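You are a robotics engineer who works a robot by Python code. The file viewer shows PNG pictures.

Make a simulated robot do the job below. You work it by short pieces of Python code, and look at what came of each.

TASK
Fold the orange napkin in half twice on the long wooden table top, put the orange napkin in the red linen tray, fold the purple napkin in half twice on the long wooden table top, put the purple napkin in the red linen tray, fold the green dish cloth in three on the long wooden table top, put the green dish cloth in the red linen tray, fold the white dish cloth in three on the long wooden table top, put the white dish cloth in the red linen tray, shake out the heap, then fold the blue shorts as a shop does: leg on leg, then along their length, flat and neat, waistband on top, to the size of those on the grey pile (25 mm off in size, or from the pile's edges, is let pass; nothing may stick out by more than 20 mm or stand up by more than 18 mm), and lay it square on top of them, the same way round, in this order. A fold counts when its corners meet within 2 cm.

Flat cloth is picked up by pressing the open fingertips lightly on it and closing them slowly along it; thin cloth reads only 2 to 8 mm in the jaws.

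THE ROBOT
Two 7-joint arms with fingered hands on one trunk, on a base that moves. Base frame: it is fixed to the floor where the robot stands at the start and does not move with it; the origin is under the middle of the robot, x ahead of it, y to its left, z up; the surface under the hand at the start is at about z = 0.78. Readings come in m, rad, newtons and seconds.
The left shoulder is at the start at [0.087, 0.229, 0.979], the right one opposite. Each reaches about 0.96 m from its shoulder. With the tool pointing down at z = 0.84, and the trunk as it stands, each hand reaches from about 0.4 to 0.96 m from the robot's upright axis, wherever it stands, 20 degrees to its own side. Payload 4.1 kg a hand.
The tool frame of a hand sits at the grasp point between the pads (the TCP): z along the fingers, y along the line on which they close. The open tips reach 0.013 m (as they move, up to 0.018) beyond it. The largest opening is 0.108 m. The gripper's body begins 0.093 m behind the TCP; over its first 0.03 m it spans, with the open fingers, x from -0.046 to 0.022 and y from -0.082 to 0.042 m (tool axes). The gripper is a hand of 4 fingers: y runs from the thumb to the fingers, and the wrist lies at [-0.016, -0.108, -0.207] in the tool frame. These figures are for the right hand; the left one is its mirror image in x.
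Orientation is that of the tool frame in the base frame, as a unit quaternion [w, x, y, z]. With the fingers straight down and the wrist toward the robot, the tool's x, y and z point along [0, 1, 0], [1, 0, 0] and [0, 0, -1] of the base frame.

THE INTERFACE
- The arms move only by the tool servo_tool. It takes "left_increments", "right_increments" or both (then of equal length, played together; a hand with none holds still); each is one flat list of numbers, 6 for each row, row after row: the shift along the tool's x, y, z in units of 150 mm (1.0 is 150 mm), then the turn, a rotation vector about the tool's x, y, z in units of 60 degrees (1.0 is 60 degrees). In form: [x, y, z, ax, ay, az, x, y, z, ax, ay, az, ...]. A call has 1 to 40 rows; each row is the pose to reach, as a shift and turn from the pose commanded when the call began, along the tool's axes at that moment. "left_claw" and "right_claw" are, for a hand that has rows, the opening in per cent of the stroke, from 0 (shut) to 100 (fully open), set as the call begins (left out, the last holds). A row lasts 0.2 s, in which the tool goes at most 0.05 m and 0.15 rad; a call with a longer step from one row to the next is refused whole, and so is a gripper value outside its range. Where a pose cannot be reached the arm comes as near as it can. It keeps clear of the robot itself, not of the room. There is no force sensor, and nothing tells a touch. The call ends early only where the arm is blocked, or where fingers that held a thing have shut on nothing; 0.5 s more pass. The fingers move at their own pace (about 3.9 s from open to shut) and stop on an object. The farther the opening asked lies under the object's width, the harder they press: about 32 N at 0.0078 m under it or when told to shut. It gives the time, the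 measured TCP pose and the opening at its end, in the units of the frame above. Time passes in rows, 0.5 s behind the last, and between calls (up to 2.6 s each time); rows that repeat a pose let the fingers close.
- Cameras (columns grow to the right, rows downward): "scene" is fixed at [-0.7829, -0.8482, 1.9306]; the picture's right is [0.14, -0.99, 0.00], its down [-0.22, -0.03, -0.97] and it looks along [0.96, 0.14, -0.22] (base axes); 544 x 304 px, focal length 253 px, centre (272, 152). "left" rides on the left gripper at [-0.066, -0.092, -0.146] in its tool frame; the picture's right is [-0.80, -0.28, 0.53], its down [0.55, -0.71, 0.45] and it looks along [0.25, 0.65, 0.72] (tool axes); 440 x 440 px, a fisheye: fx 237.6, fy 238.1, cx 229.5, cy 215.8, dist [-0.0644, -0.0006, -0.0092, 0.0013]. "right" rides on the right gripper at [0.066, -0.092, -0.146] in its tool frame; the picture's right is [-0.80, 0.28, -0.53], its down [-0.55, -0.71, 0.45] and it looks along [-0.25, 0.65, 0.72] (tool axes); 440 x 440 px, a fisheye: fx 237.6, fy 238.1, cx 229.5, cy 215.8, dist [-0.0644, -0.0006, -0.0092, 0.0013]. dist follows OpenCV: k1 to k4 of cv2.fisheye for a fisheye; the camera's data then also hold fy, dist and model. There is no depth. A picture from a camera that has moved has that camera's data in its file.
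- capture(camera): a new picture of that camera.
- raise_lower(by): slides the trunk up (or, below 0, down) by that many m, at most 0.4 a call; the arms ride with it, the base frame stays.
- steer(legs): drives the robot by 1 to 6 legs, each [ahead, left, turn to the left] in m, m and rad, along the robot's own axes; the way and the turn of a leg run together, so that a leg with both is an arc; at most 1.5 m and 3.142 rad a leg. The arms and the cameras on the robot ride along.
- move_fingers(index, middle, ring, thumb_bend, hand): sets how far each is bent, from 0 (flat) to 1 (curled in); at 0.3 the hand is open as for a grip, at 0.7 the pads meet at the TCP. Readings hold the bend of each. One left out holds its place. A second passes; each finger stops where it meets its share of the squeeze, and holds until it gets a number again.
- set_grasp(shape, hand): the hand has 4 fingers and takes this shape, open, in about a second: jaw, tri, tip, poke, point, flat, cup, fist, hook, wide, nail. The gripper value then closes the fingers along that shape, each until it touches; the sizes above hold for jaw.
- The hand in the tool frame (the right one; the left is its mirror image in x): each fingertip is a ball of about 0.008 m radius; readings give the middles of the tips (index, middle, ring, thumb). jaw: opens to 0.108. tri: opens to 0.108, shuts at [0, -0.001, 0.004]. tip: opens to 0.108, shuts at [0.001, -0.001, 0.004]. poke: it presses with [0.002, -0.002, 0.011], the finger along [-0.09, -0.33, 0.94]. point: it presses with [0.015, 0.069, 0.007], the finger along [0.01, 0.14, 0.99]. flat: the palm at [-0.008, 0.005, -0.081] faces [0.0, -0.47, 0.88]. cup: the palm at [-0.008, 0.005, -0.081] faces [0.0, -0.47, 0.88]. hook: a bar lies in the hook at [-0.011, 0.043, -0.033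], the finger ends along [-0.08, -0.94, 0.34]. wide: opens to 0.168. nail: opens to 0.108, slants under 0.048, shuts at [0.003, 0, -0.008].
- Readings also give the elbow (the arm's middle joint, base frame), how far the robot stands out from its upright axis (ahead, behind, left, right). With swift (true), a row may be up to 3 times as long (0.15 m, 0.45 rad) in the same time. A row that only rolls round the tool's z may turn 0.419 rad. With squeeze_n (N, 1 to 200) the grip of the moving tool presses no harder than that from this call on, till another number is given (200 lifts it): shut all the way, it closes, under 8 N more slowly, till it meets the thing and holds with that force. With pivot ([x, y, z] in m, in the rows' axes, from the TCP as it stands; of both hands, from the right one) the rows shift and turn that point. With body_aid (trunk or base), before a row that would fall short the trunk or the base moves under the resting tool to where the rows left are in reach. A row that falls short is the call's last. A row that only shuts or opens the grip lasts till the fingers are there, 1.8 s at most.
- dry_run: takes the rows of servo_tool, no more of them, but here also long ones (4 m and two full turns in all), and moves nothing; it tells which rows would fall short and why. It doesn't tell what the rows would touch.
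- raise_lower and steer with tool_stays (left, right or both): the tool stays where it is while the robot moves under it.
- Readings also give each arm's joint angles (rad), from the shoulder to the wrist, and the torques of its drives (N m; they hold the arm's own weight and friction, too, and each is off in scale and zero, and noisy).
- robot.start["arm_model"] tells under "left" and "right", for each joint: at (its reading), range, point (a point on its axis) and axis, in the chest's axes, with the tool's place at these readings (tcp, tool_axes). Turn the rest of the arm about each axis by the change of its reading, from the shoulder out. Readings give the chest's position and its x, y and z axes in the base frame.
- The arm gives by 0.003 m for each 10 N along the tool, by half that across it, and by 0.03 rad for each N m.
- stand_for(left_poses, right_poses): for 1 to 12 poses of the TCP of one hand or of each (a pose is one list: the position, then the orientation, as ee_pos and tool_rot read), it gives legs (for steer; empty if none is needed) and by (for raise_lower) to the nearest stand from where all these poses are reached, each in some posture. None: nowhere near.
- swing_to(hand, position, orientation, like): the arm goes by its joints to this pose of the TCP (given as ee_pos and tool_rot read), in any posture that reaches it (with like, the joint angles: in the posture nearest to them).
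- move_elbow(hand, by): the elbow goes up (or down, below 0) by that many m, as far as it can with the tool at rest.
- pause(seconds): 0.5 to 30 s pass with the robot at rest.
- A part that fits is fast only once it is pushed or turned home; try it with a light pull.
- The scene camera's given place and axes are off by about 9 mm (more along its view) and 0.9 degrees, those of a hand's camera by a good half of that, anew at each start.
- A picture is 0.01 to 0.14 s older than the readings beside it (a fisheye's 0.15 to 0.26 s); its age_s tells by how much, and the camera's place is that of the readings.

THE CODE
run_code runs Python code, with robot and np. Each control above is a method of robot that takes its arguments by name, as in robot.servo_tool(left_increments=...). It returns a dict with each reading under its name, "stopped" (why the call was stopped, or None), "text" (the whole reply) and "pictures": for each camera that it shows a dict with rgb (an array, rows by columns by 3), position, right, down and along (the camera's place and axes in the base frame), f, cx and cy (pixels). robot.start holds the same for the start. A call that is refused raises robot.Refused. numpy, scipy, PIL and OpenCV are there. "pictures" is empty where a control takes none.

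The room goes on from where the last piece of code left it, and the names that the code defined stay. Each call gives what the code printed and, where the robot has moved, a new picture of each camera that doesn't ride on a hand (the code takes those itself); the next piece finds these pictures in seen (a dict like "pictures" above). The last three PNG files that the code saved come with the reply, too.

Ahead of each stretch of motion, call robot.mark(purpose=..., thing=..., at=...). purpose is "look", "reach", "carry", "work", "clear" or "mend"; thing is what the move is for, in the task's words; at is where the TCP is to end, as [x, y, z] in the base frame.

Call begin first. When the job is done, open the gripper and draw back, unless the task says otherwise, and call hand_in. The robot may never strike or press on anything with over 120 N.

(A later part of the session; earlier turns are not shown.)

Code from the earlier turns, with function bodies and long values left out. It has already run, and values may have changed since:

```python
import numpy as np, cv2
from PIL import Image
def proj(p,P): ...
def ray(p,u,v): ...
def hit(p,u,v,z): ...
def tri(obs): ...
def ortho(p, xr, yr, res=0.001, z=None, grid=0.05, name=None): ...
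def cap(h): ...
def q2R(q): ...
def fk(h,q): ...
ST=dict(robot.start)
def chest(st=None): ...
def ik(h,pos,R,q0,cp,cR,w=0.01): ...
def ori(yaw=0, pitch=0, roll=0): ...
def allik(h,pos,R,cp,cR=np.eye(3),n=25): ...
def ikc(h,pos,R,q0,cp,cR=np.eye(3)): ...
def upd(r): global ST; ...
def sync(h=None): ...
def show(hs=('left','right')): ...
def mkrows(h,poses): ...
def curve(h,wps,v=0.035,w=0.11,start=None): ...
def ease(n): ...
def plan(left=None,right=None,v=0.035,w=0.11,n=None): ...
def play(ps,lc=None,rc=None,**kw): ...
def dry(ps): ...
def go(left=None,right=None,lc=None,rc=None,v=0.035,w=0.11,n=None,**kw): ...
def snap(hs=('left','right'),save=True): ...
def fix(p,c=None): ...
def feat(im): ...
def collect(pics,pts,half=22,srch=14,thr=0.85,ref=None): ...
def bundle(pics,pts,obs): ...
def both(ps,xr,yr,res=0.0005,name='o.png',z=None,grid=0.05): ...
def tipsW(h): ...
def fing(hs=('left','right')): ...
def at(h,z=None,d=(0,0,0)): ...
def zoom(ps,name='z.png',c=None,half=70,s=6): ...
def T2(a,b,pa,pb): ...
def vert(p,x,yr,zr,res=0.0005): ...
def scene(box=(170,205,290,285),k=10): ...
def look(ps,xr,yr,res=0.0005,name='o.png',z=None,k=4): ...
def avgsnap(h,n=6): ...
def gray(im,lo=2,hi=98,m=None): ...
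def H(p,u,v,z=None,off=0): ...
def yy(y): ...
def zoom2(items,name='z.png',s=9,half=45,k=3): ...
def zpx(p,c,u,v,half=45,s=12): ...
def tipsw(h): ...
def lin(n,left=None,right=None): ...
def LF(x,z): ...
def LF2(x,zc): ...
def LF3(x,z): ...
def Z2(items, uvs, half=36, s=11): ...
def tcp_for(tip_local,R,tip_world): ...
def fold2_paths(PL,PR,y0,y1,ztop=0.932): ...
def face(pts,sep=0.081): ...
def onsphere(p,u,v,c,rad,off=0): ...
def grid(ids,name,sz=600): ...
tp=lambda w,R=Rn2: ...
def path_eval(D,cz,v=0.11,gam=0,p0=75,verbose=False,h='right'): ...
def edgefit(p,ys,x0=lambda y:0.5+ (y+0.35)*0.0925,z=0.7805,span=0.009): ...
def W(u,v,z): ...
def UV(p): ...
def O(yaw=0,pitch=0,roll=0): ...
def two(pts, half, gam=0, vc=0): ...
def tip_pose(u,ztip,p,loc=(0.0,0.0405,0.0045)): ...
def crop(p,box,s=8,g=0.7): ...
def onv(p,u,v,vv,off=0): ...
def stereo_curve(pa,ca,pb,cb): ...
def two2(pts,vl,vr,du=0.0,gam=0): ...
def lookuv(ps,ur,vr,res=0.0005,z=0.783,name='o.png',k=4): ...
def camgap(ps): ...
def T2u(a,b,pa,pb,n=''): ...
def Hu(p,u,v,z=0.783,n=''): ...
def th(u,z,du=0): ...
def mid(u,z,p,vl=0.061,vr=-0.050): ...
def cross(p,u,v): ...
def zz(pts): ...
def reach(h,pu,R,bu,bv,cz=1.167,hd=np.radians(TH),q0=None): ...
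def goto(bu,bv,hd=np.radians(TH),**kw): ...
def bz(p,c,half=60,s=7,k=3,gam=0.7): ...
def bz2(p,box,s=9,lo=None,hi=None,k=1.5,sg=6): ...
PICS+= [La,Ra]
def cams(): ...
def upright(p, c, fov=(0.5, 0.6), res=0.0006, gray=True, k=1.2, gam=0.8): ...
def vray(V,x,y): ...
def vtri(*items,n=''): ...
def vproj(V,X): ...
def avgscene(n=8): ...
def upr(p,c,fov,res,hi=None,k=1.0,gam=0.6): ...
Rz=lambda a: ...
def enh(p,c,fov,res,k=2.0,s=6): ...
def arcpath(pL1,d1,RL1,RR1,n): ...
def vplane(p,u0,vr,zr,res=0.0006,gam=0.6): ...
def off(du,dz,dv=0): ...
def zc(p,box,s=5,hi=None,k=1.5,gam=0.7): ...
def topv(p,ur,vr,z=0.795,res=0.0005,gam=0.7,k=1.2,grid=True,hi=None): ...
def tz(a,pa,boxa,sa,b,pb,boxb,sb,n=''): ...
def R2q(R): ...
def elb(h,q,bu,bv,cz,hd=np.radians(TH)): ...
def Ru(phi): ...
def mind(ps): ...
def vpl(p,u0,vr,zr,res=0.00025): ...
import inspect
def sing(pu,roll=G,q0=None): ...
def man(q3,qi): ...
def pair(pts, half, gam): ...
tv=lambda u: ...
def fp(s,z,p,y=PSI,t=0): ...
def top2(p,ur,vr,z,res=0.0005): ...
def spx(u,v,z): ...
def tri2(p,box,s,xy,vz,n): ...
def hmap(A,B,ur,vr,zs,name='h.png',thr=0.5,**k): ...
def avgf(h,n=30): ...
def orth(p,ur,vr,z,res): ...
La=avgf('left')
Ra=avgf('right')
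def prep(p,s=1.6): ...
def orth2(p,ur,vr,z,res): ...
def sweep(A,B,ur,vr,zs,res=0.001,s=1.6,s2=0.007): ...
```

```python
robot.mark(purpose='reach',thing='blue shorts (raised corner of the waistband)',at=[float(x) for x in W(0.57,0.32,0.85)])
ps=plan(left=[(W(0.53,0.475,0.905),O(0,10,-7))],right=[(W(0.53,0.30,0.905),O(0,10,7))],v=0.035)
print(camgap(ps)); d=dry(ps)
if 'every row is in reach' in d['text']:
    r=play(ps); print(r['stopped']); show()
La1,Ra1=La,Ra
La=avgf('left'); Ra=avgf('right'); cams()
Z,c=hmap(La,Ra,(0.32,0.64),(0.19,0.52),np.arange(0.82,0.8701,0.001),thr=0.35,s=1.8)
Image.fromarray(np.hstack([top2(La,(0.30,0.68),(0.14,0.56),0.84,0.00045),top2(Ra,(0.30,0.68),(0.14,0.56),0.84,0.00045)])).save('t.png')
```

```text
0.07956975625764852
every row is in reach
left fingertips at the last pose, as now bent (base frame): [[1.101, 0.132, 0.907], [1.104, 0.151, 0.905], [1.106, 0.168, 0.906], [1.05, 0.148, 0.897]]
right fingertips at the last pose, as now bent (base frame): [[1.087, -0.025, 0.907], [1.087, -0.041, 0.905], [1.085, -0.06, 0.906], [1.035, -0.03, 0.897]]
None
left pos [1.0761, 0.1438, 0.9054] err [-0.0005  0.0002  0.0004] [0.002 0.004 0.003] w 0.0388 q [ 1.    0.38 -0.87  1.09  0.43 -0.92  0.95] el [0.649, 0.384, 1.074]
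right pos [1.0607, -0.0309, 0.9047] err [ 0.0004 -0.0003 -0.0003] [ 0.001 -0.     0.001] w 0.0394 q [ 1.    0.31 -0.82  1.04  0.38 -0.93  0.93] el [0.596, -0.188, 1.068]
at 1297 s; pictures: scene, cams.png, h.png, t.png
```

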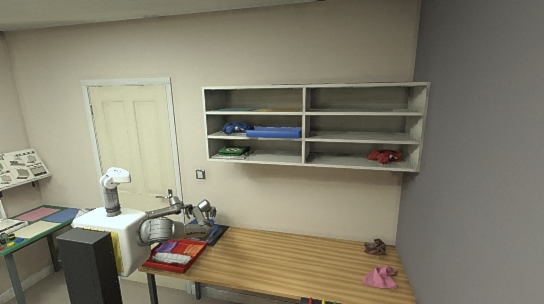

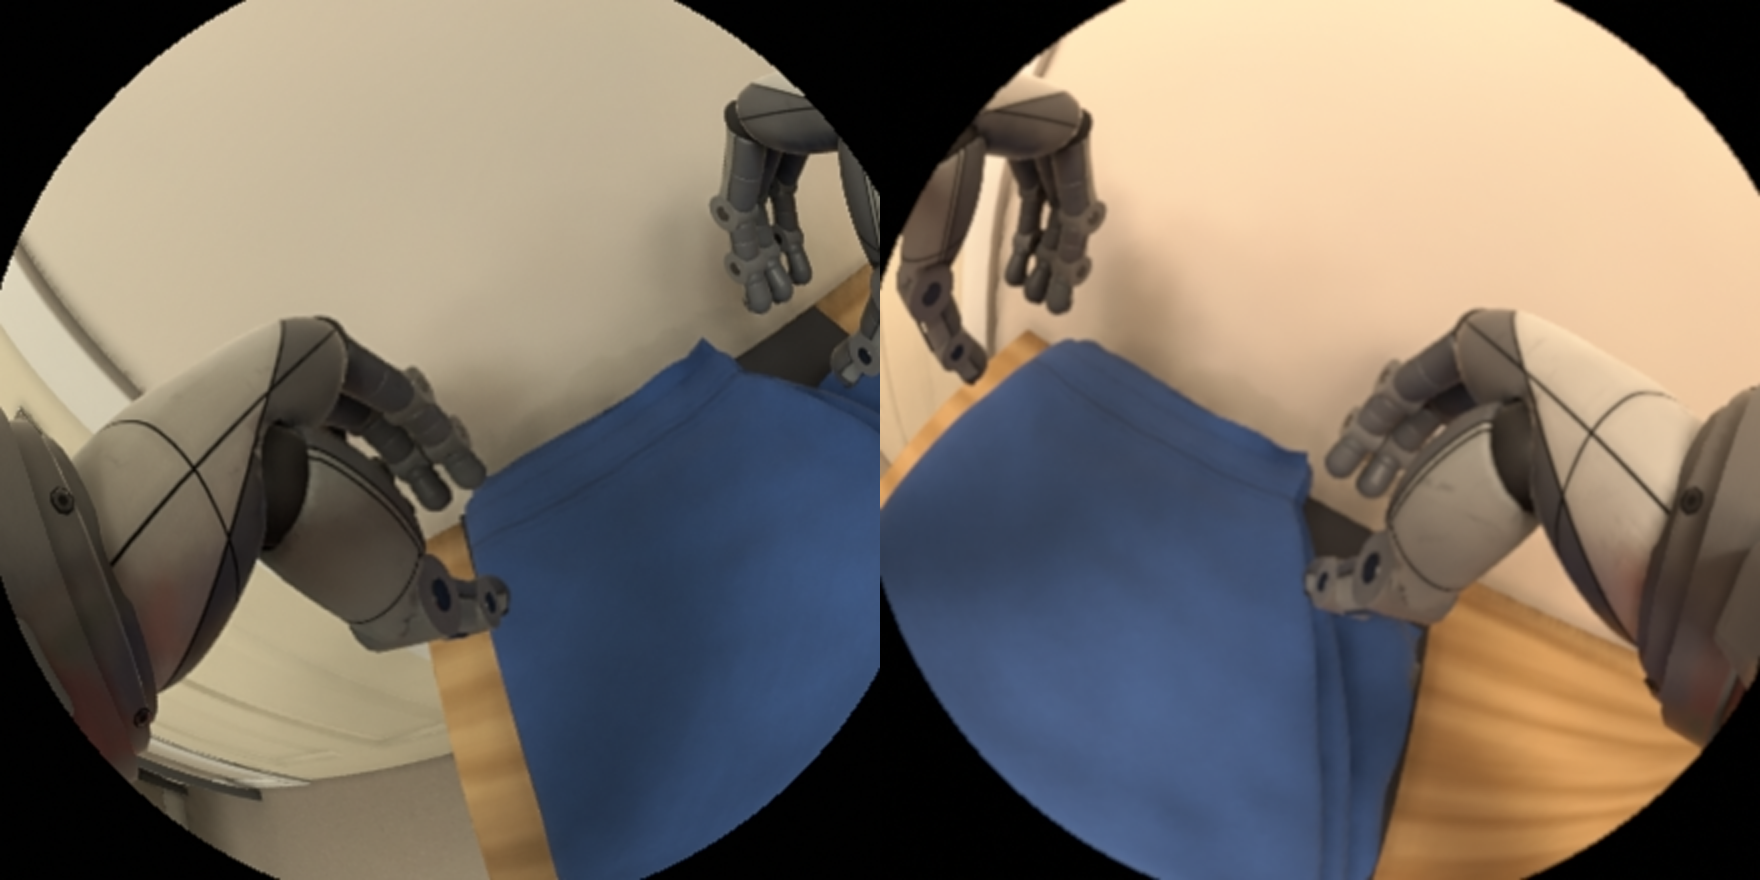

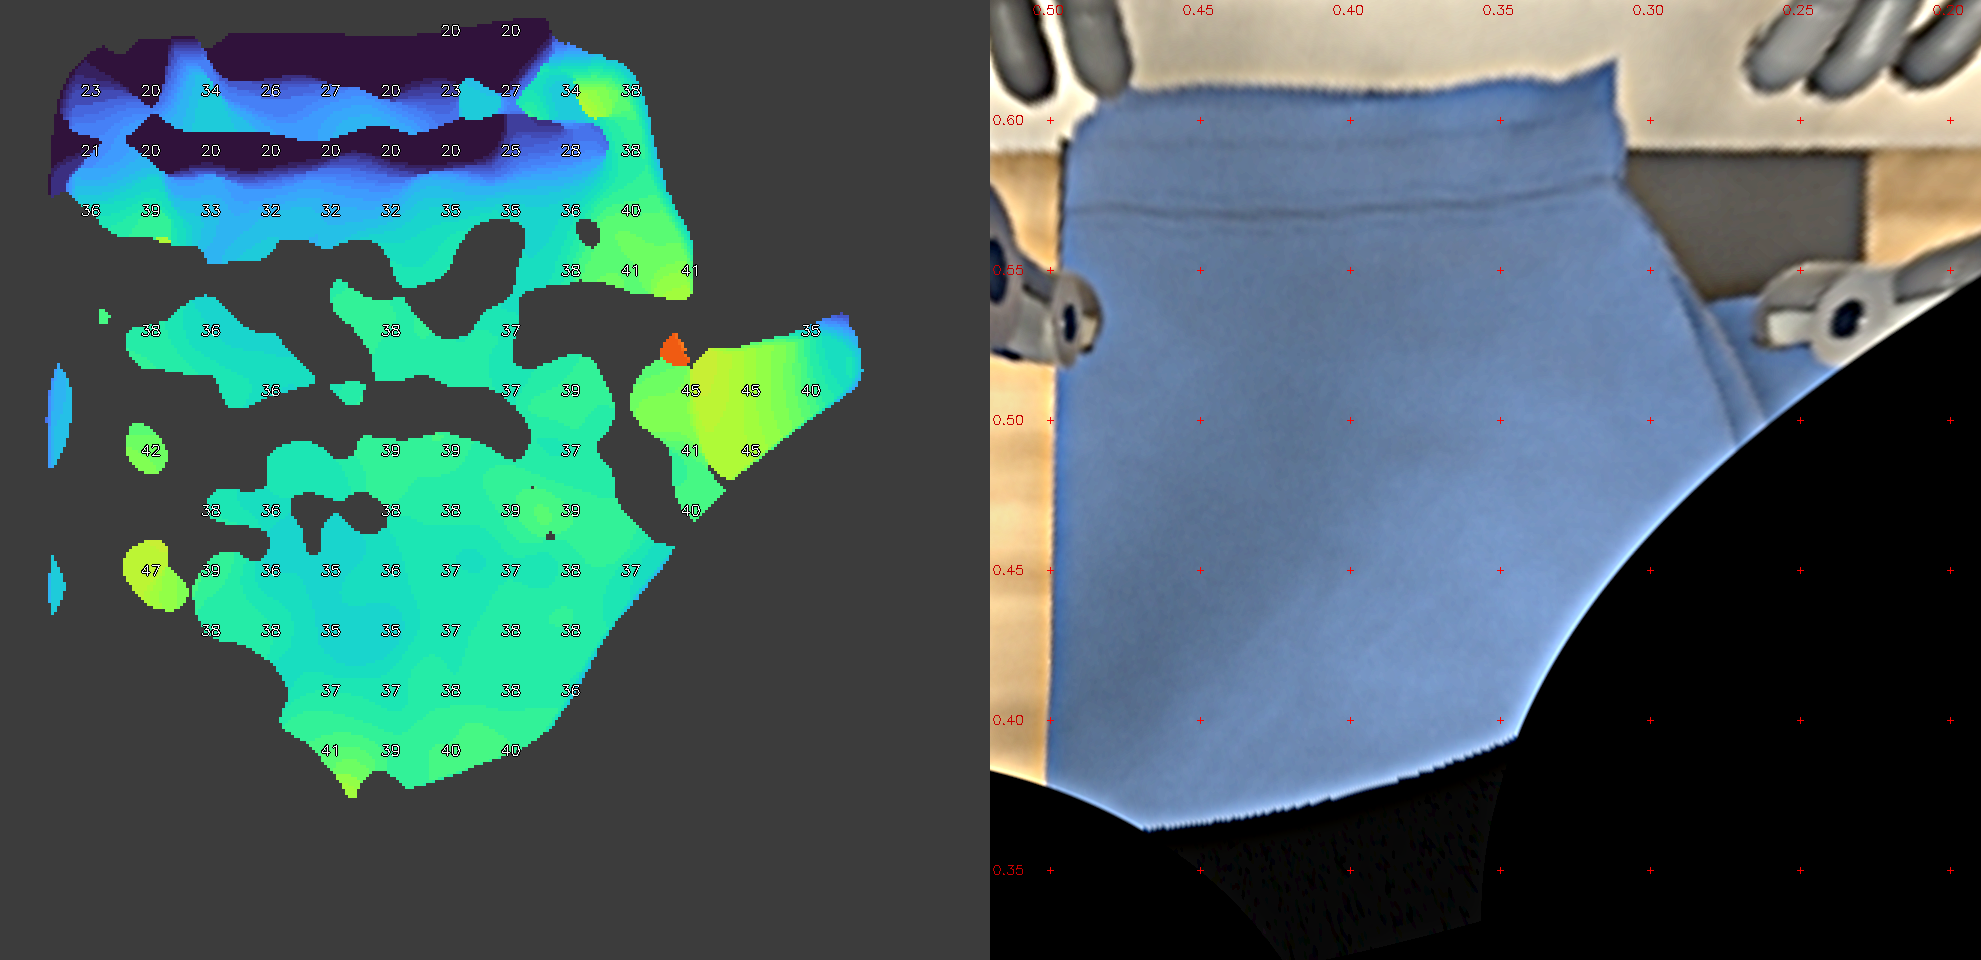

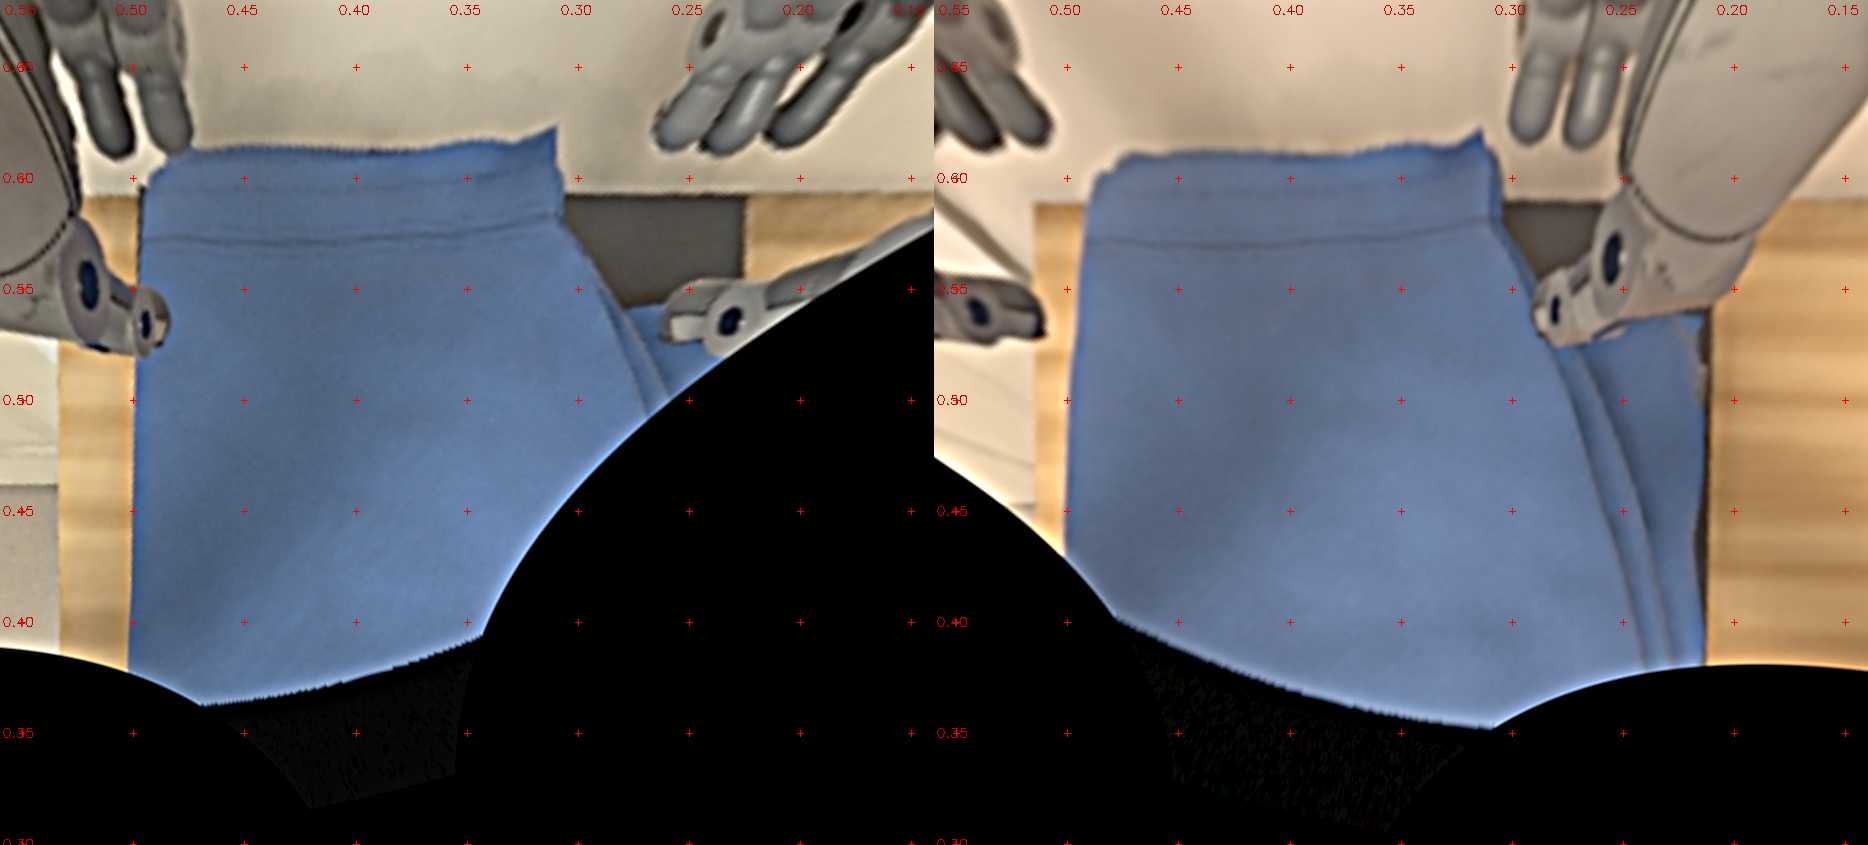

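```python
ims=[]
for k in ['b2','b0','pa','pb','b1','L_','R_','R_prev','R_b','R0_','R_lay','Lt','L','Ra0','La0','l','R0pic','A1']:
    p=globals()[k]
    if not(isinstance(p,dict) and 'rgb' in p) or p['rgb'].shape[0]!=440: continue
    a=cv2.resize(p['rgb'],(330,330)).copy(); cv2.putText(a,k,(3,18),0,0.6,(255,255,0),2); ims.append(a); print(k,np.round(UV(p['position']),3),p.get('hand'))
while len(ims)%6: ims.append(np.zeros((330,330,3),np.uint8))
Image.fromarray(np.vstack([np.hstack(ims[i:i+6]) for i in range(0,len(ims),6)])).save('m.png')
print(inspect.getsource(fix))
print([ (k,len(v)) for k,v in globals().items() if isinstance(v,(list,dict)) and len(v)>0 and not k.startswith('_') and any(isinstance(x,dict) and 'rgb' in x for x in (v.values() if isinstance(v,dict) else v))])
```

```text
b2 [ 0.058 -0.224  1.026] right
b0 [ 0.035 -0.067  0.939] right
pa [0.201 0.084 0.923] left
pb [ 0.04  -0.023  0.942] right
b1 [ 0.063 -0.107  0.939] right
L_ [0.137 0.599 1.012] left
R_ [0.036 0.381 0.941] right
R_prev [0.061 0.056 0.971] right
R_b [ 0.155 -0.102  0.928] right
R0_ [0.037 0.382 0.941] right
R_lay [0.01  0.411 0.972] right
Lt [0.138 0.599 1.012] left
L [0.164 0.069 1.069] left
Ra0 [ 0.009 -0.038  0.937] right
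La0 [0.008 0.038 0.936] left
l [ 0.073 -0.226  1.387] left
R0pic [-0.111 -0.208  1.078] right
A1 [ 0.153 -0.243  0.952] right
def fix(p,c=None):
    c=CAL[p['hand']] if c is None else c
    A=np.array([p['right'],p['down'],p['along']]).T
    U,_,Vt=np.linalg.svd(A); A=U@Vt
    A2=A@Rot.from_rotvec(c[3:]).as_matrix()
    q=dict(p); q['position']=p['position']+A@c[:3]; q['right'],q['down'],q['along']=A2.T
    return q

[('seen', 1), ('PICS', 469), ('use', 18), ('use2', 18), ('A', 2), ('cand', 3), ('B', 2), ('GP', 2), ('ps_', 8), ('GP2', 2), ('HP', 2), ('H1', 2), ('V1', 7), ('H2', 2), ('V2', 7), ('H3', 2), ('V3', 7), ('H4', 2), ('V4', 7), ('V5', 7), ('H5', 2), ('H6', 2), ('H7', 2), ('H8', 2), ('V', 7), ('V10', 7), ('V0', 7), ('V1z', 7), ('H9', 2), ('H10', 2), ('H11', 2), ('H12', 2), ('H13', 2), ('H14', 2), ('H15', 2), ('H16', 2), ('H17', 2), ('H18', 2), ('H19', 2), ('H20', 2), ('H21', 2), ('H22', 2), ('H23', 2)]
at 1297 s; pictures: m.png
```

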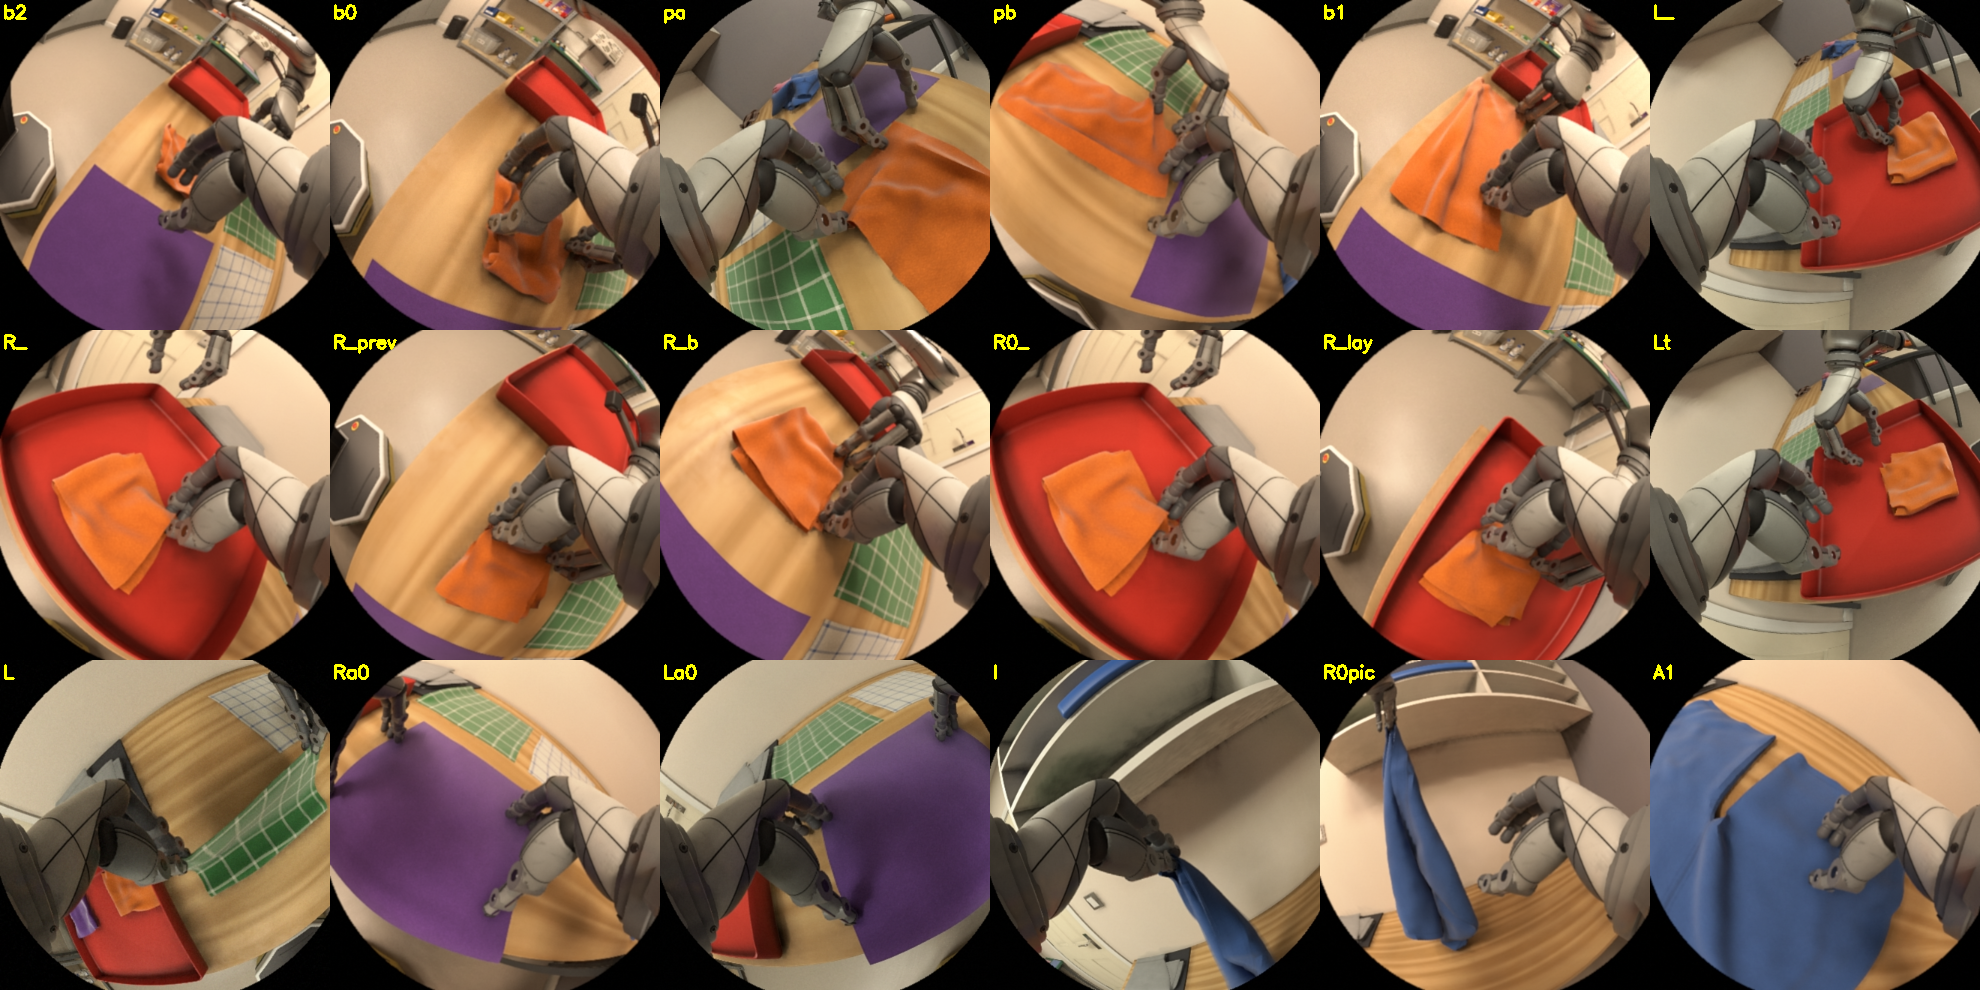

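```python
allp=[]
for i,p in enumerate(PICS if isinstance(PICS,list) else PICS.values()):
    if isinstance(p,dict) and 'rgb' in p and p['rgb'].shape[0]==440 and 'hand' in p: allp.append(('P%d'%i,p))
for k in ['GP','GP2','HP']+['H%d'%i for i in range(1,24)]:
    v=globals().get(k)
    if v is None: continue
    for j,p in enumerate(v.values() if isinstance(v,dict) else v):
        if isinstance(p,dict) and 'rgb' in p and 'hand' in p: allp.append((k+'_%d'%j,p))
print(len(allp))
sel=[]
for n,p in allp:
    f=fix(p); pts=np.array([W(0.58,0.33,0.815),W(0.58,0.47,0.815),W(0.45,0.35,0.815),W(0.37,0.3,0.815)])
    if ((pts-f['position'])@f['along']).min()<0.05: continue
    uv=proj(f,pts); ok=[]
    for x,y in uv:
        if not(5<x<435 and 5<y<435) or np.hypot(x-229,y-216)>240: ok.append(0); continue
        c_=p['rgb'][int(y)-1:int(y)+2,int(x)-1:int(x)+2].reshape(-1,3).mean(0); ok.append(int(c_.min()>70 and c_[0]/c_[2]<1.35 and c_[2]<c_[0]+8))
    d=np.linalg.norm(f['position']-pts[0]); pos=UV(f['position'])
    if ok[0] and ok[2] and d<0.62: sel.append((n,p,round(d,2),np.round(pos,2),ok))
sel.sort(key=lambda a:a[2]); print(len(sel))
ims=[]; last=[]
for n,p,d,pos,ok in sel:
    if any(np.linalg.norm(pos-q)<0.04 for q in last): continue
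    last.append(pos); a=top2(p,(0.30,0.68),(0.15,0.55),0.815,0.001).copy(); cv2.putText(a,n+str(pos),(3,370),0,0.55,(0,0,255),2); ims.append(a)
    if len(ims)==15: break
while len(ims)%5: ims.append(np.zeros_like(ims[0]))
Image.fromarray(np.vstack([np.hstack(ims[i:i+5]) for i in range(0,len(ims),5)])).save('m.png')
```

```text
521
57
at 1297 s; pictures: m.png
```

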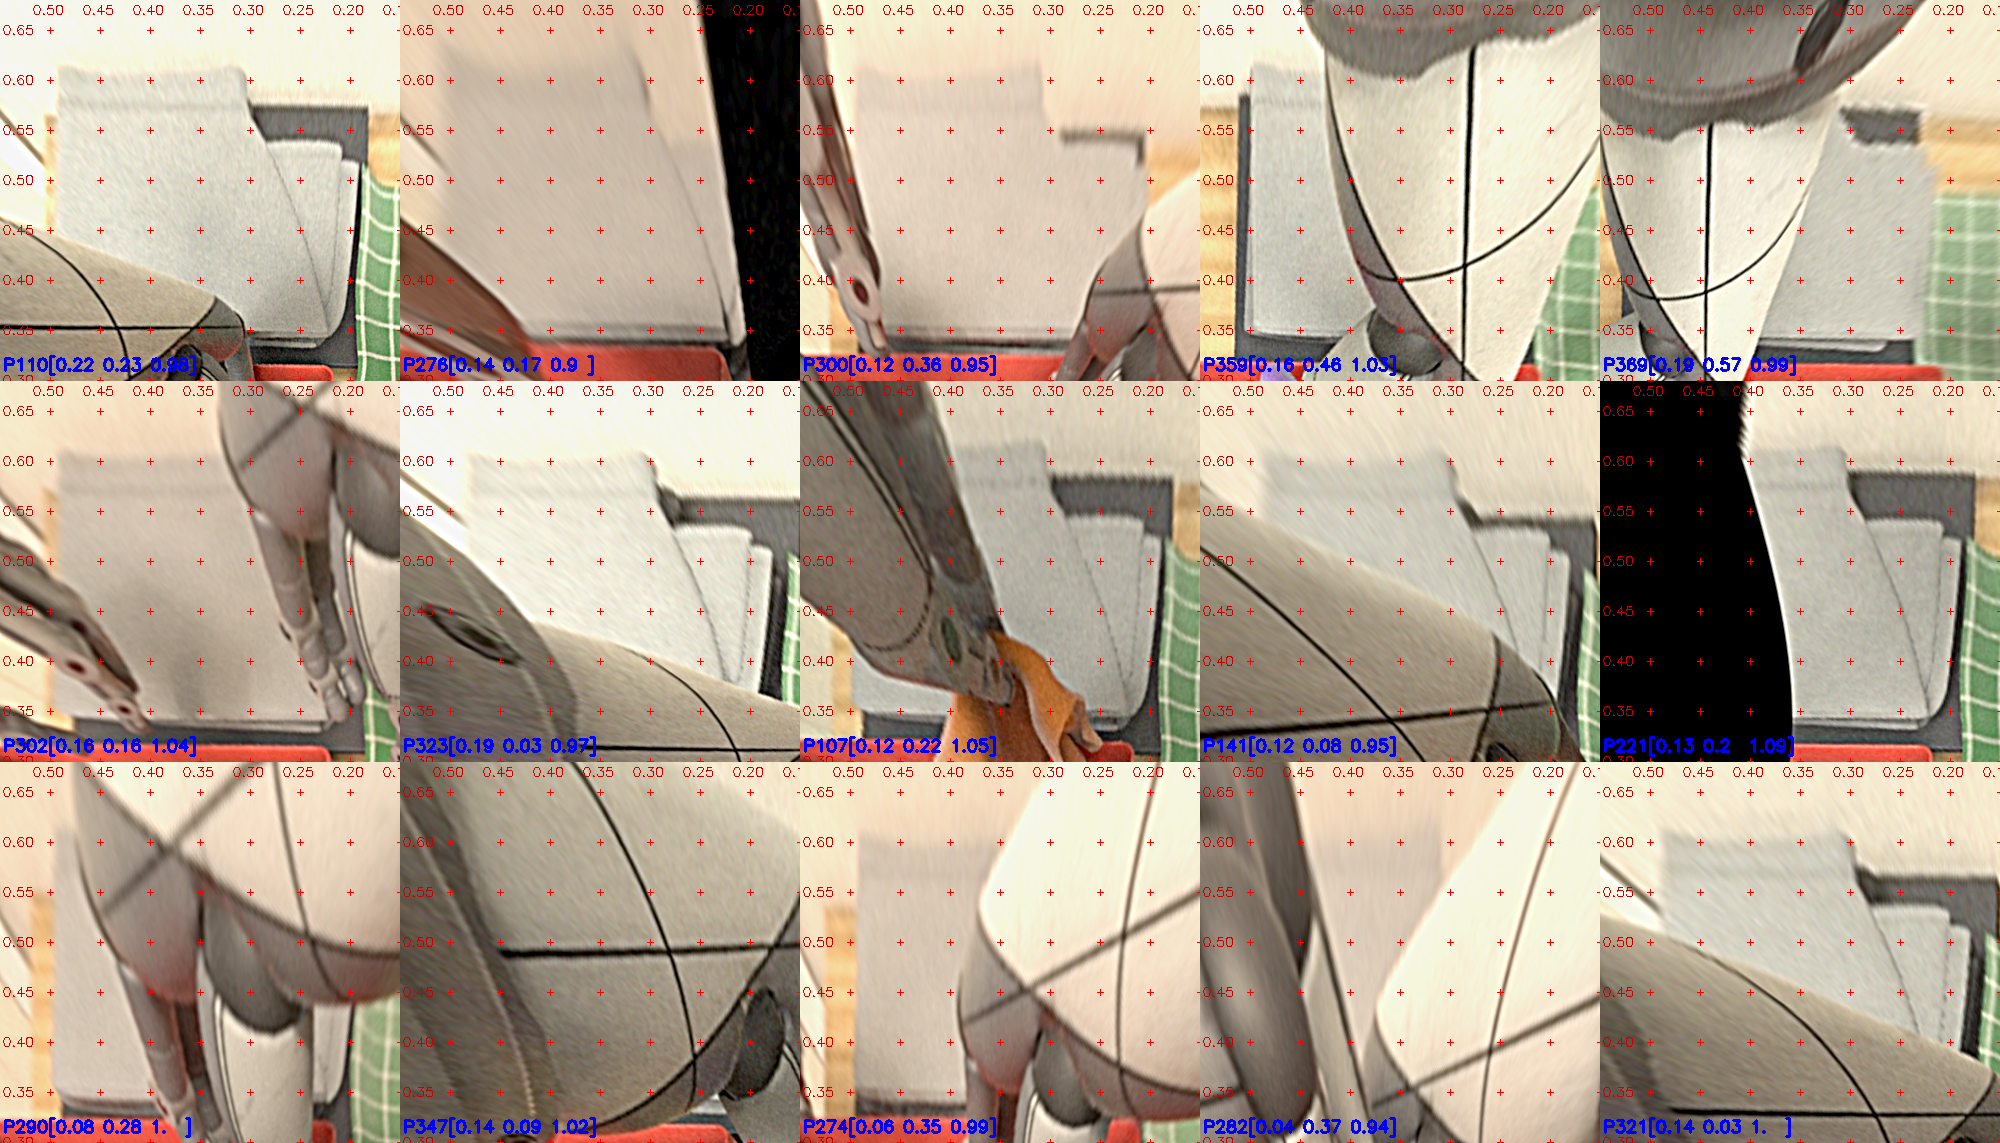

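```python
zs=np.arange(0.82,0.8701,0.001); ur=(0.32,0.64); vr=(0.19,0.52)
Cs=[sweep(a,b,ur,vr,zs,s=1.8,s2=0.005) for a,b in [(La,Ra),(La1,Ra1),(La,La1),(Ra,Ra1),(La,Ra1),(La1,Ra)]]
C=sum(Cs); Z=zs[C.argmax(0)]; c=C.max(0); thr=0.9
im=cv2.applyColorMap(np.clip((Z-zs[0])/(zs[-1]-zs[0])*255,0,255).astype(np.uint8),cv2.COLORMAP_TURBO)[...,::-1].copy(); im[c<thr]=60
im=cv2.resize(im,None,fx=3,fy=3,interpolation=cv2.INTER_NEAREST)
for i in range(5,Z.shape[0],12):
    for j in range(5,Z.shape[1],12):
        if c[i,j]>thr: cv2.putText(im,'%d'%round(Z[i,j]*1000-800),(3*j-9,3*i+5),0,0.42,(0,0,0),1)
t=topv(La1,ur,vr,0.84,0.001/3); hh=min(len(t),len(im)); Image.fromarray(np.hstack([im[:hh],t[:hh]])).save('h.png')
Image.fromarray(np.hstack([zc(Ra,(0,150,300,440),3,k=0.5),zc(La,(140,150,440,440),3,k=0.5)])).save('z.png')
```

```text
at 1297 s; pictures: h.png, z.png
```

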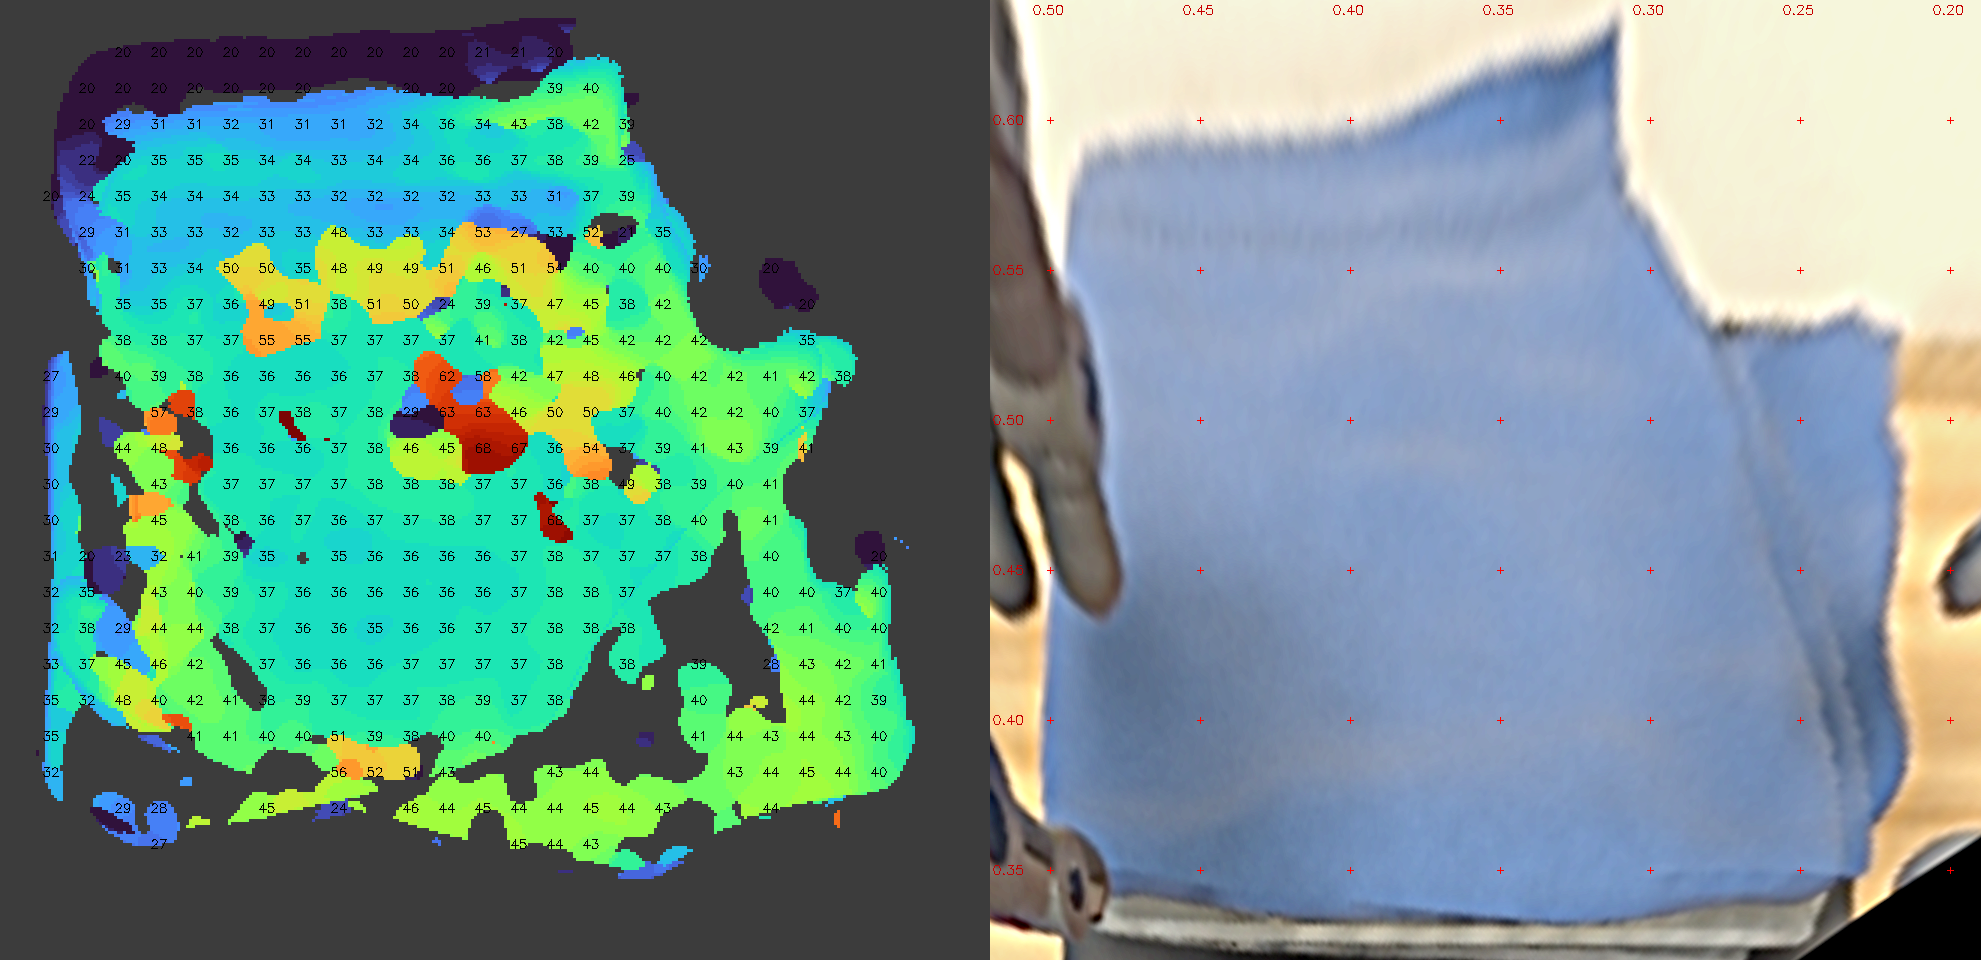

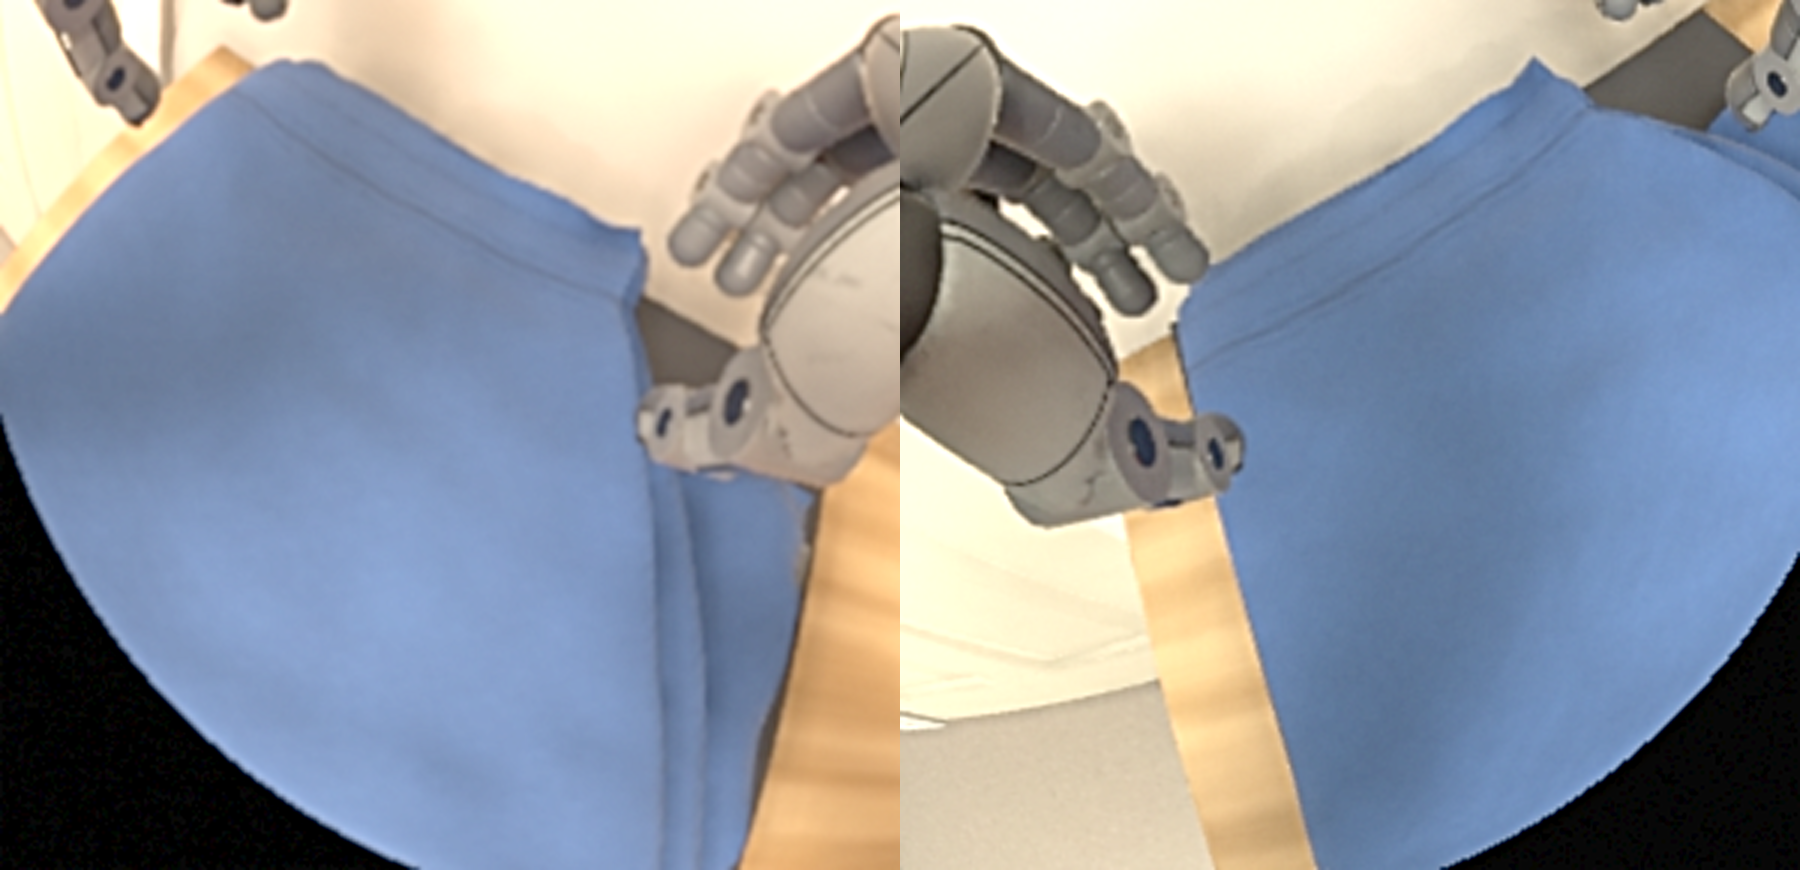

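```python
robot.mark(purpose='clear',thing='blue shorts on the grey pile',at=[float(x) for x in W(0.20,0.375,1.03)])
ps=plan(left=[(W(0.45,0.485,0.96),O(0,8,-5)),(W(0.22,0.52,1.03),O(0,3,0))],right=[(W(0.45,0.28,0.96),O(0,8,5)),(W(0.22,0.22,1.03),O(0,3,0))],v=0.035)
print(camgap(ps)); d=dry(ps)
if 'every row is in reach' in d['text']:
    r=play(ps,100,100); print(r['stopped']); show()
La=avgf('left',12); Ra=avgf('right',12); cams()
Image.fromarray(np.hstack([top2(La,(-0.02,0.66),(0.12,0.62),0.81,0.0006),top2(Ra,(-0.02,0.66),(0.12,0.62),0.81,0.0006)])).save('t.png')
S=avgscene(); S['hand']='scene'
Image.fromarray(cv2.resize(S['rgb'],(1632,912),interpolation=cv2.INTER_CUBIC)).save('s.png')
```

```text
0.08190392646082326
every row is in reach
left fingertips at the last pose, as now bent (base frame): [[0.797, 0.206, 1.028], [0.8, 0.225, 1.028], [0.801, 0.242, 1.031], [0.745, 0.222, 1.026]]
right fingertips at the last pose, as now bent (base frame): [[0.771, -0.076, 1.027], [0.771, -0.093, 1.027], [0.769, -0.111, 1.031], [0.718, -0.081, 1.025]]
None
left pos [0.7719, 0.2182, 1.0307] err [-0.0002  0.0009  0.0007] [-0.001 -0.004 -0.   ] w 0.1034 q [ 0.76  0.73 -0.76  2.39  0.51 -1.88  1.24] el [0.588, 0.533, 1.059]
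right pos [0.7446, -0.0818, 1.0296] err [ 0.0004 -0.0004 -0.0004] [ 0.001 -0.003  0.003] w 0.1054 q [ 0.71  0.69 -0.7   2.39  0.48 -1.9   1.17] el [0.498, -0.341, 1.04]
at 1299 s; pictures: scene, cams.png, t.png, s.png
```

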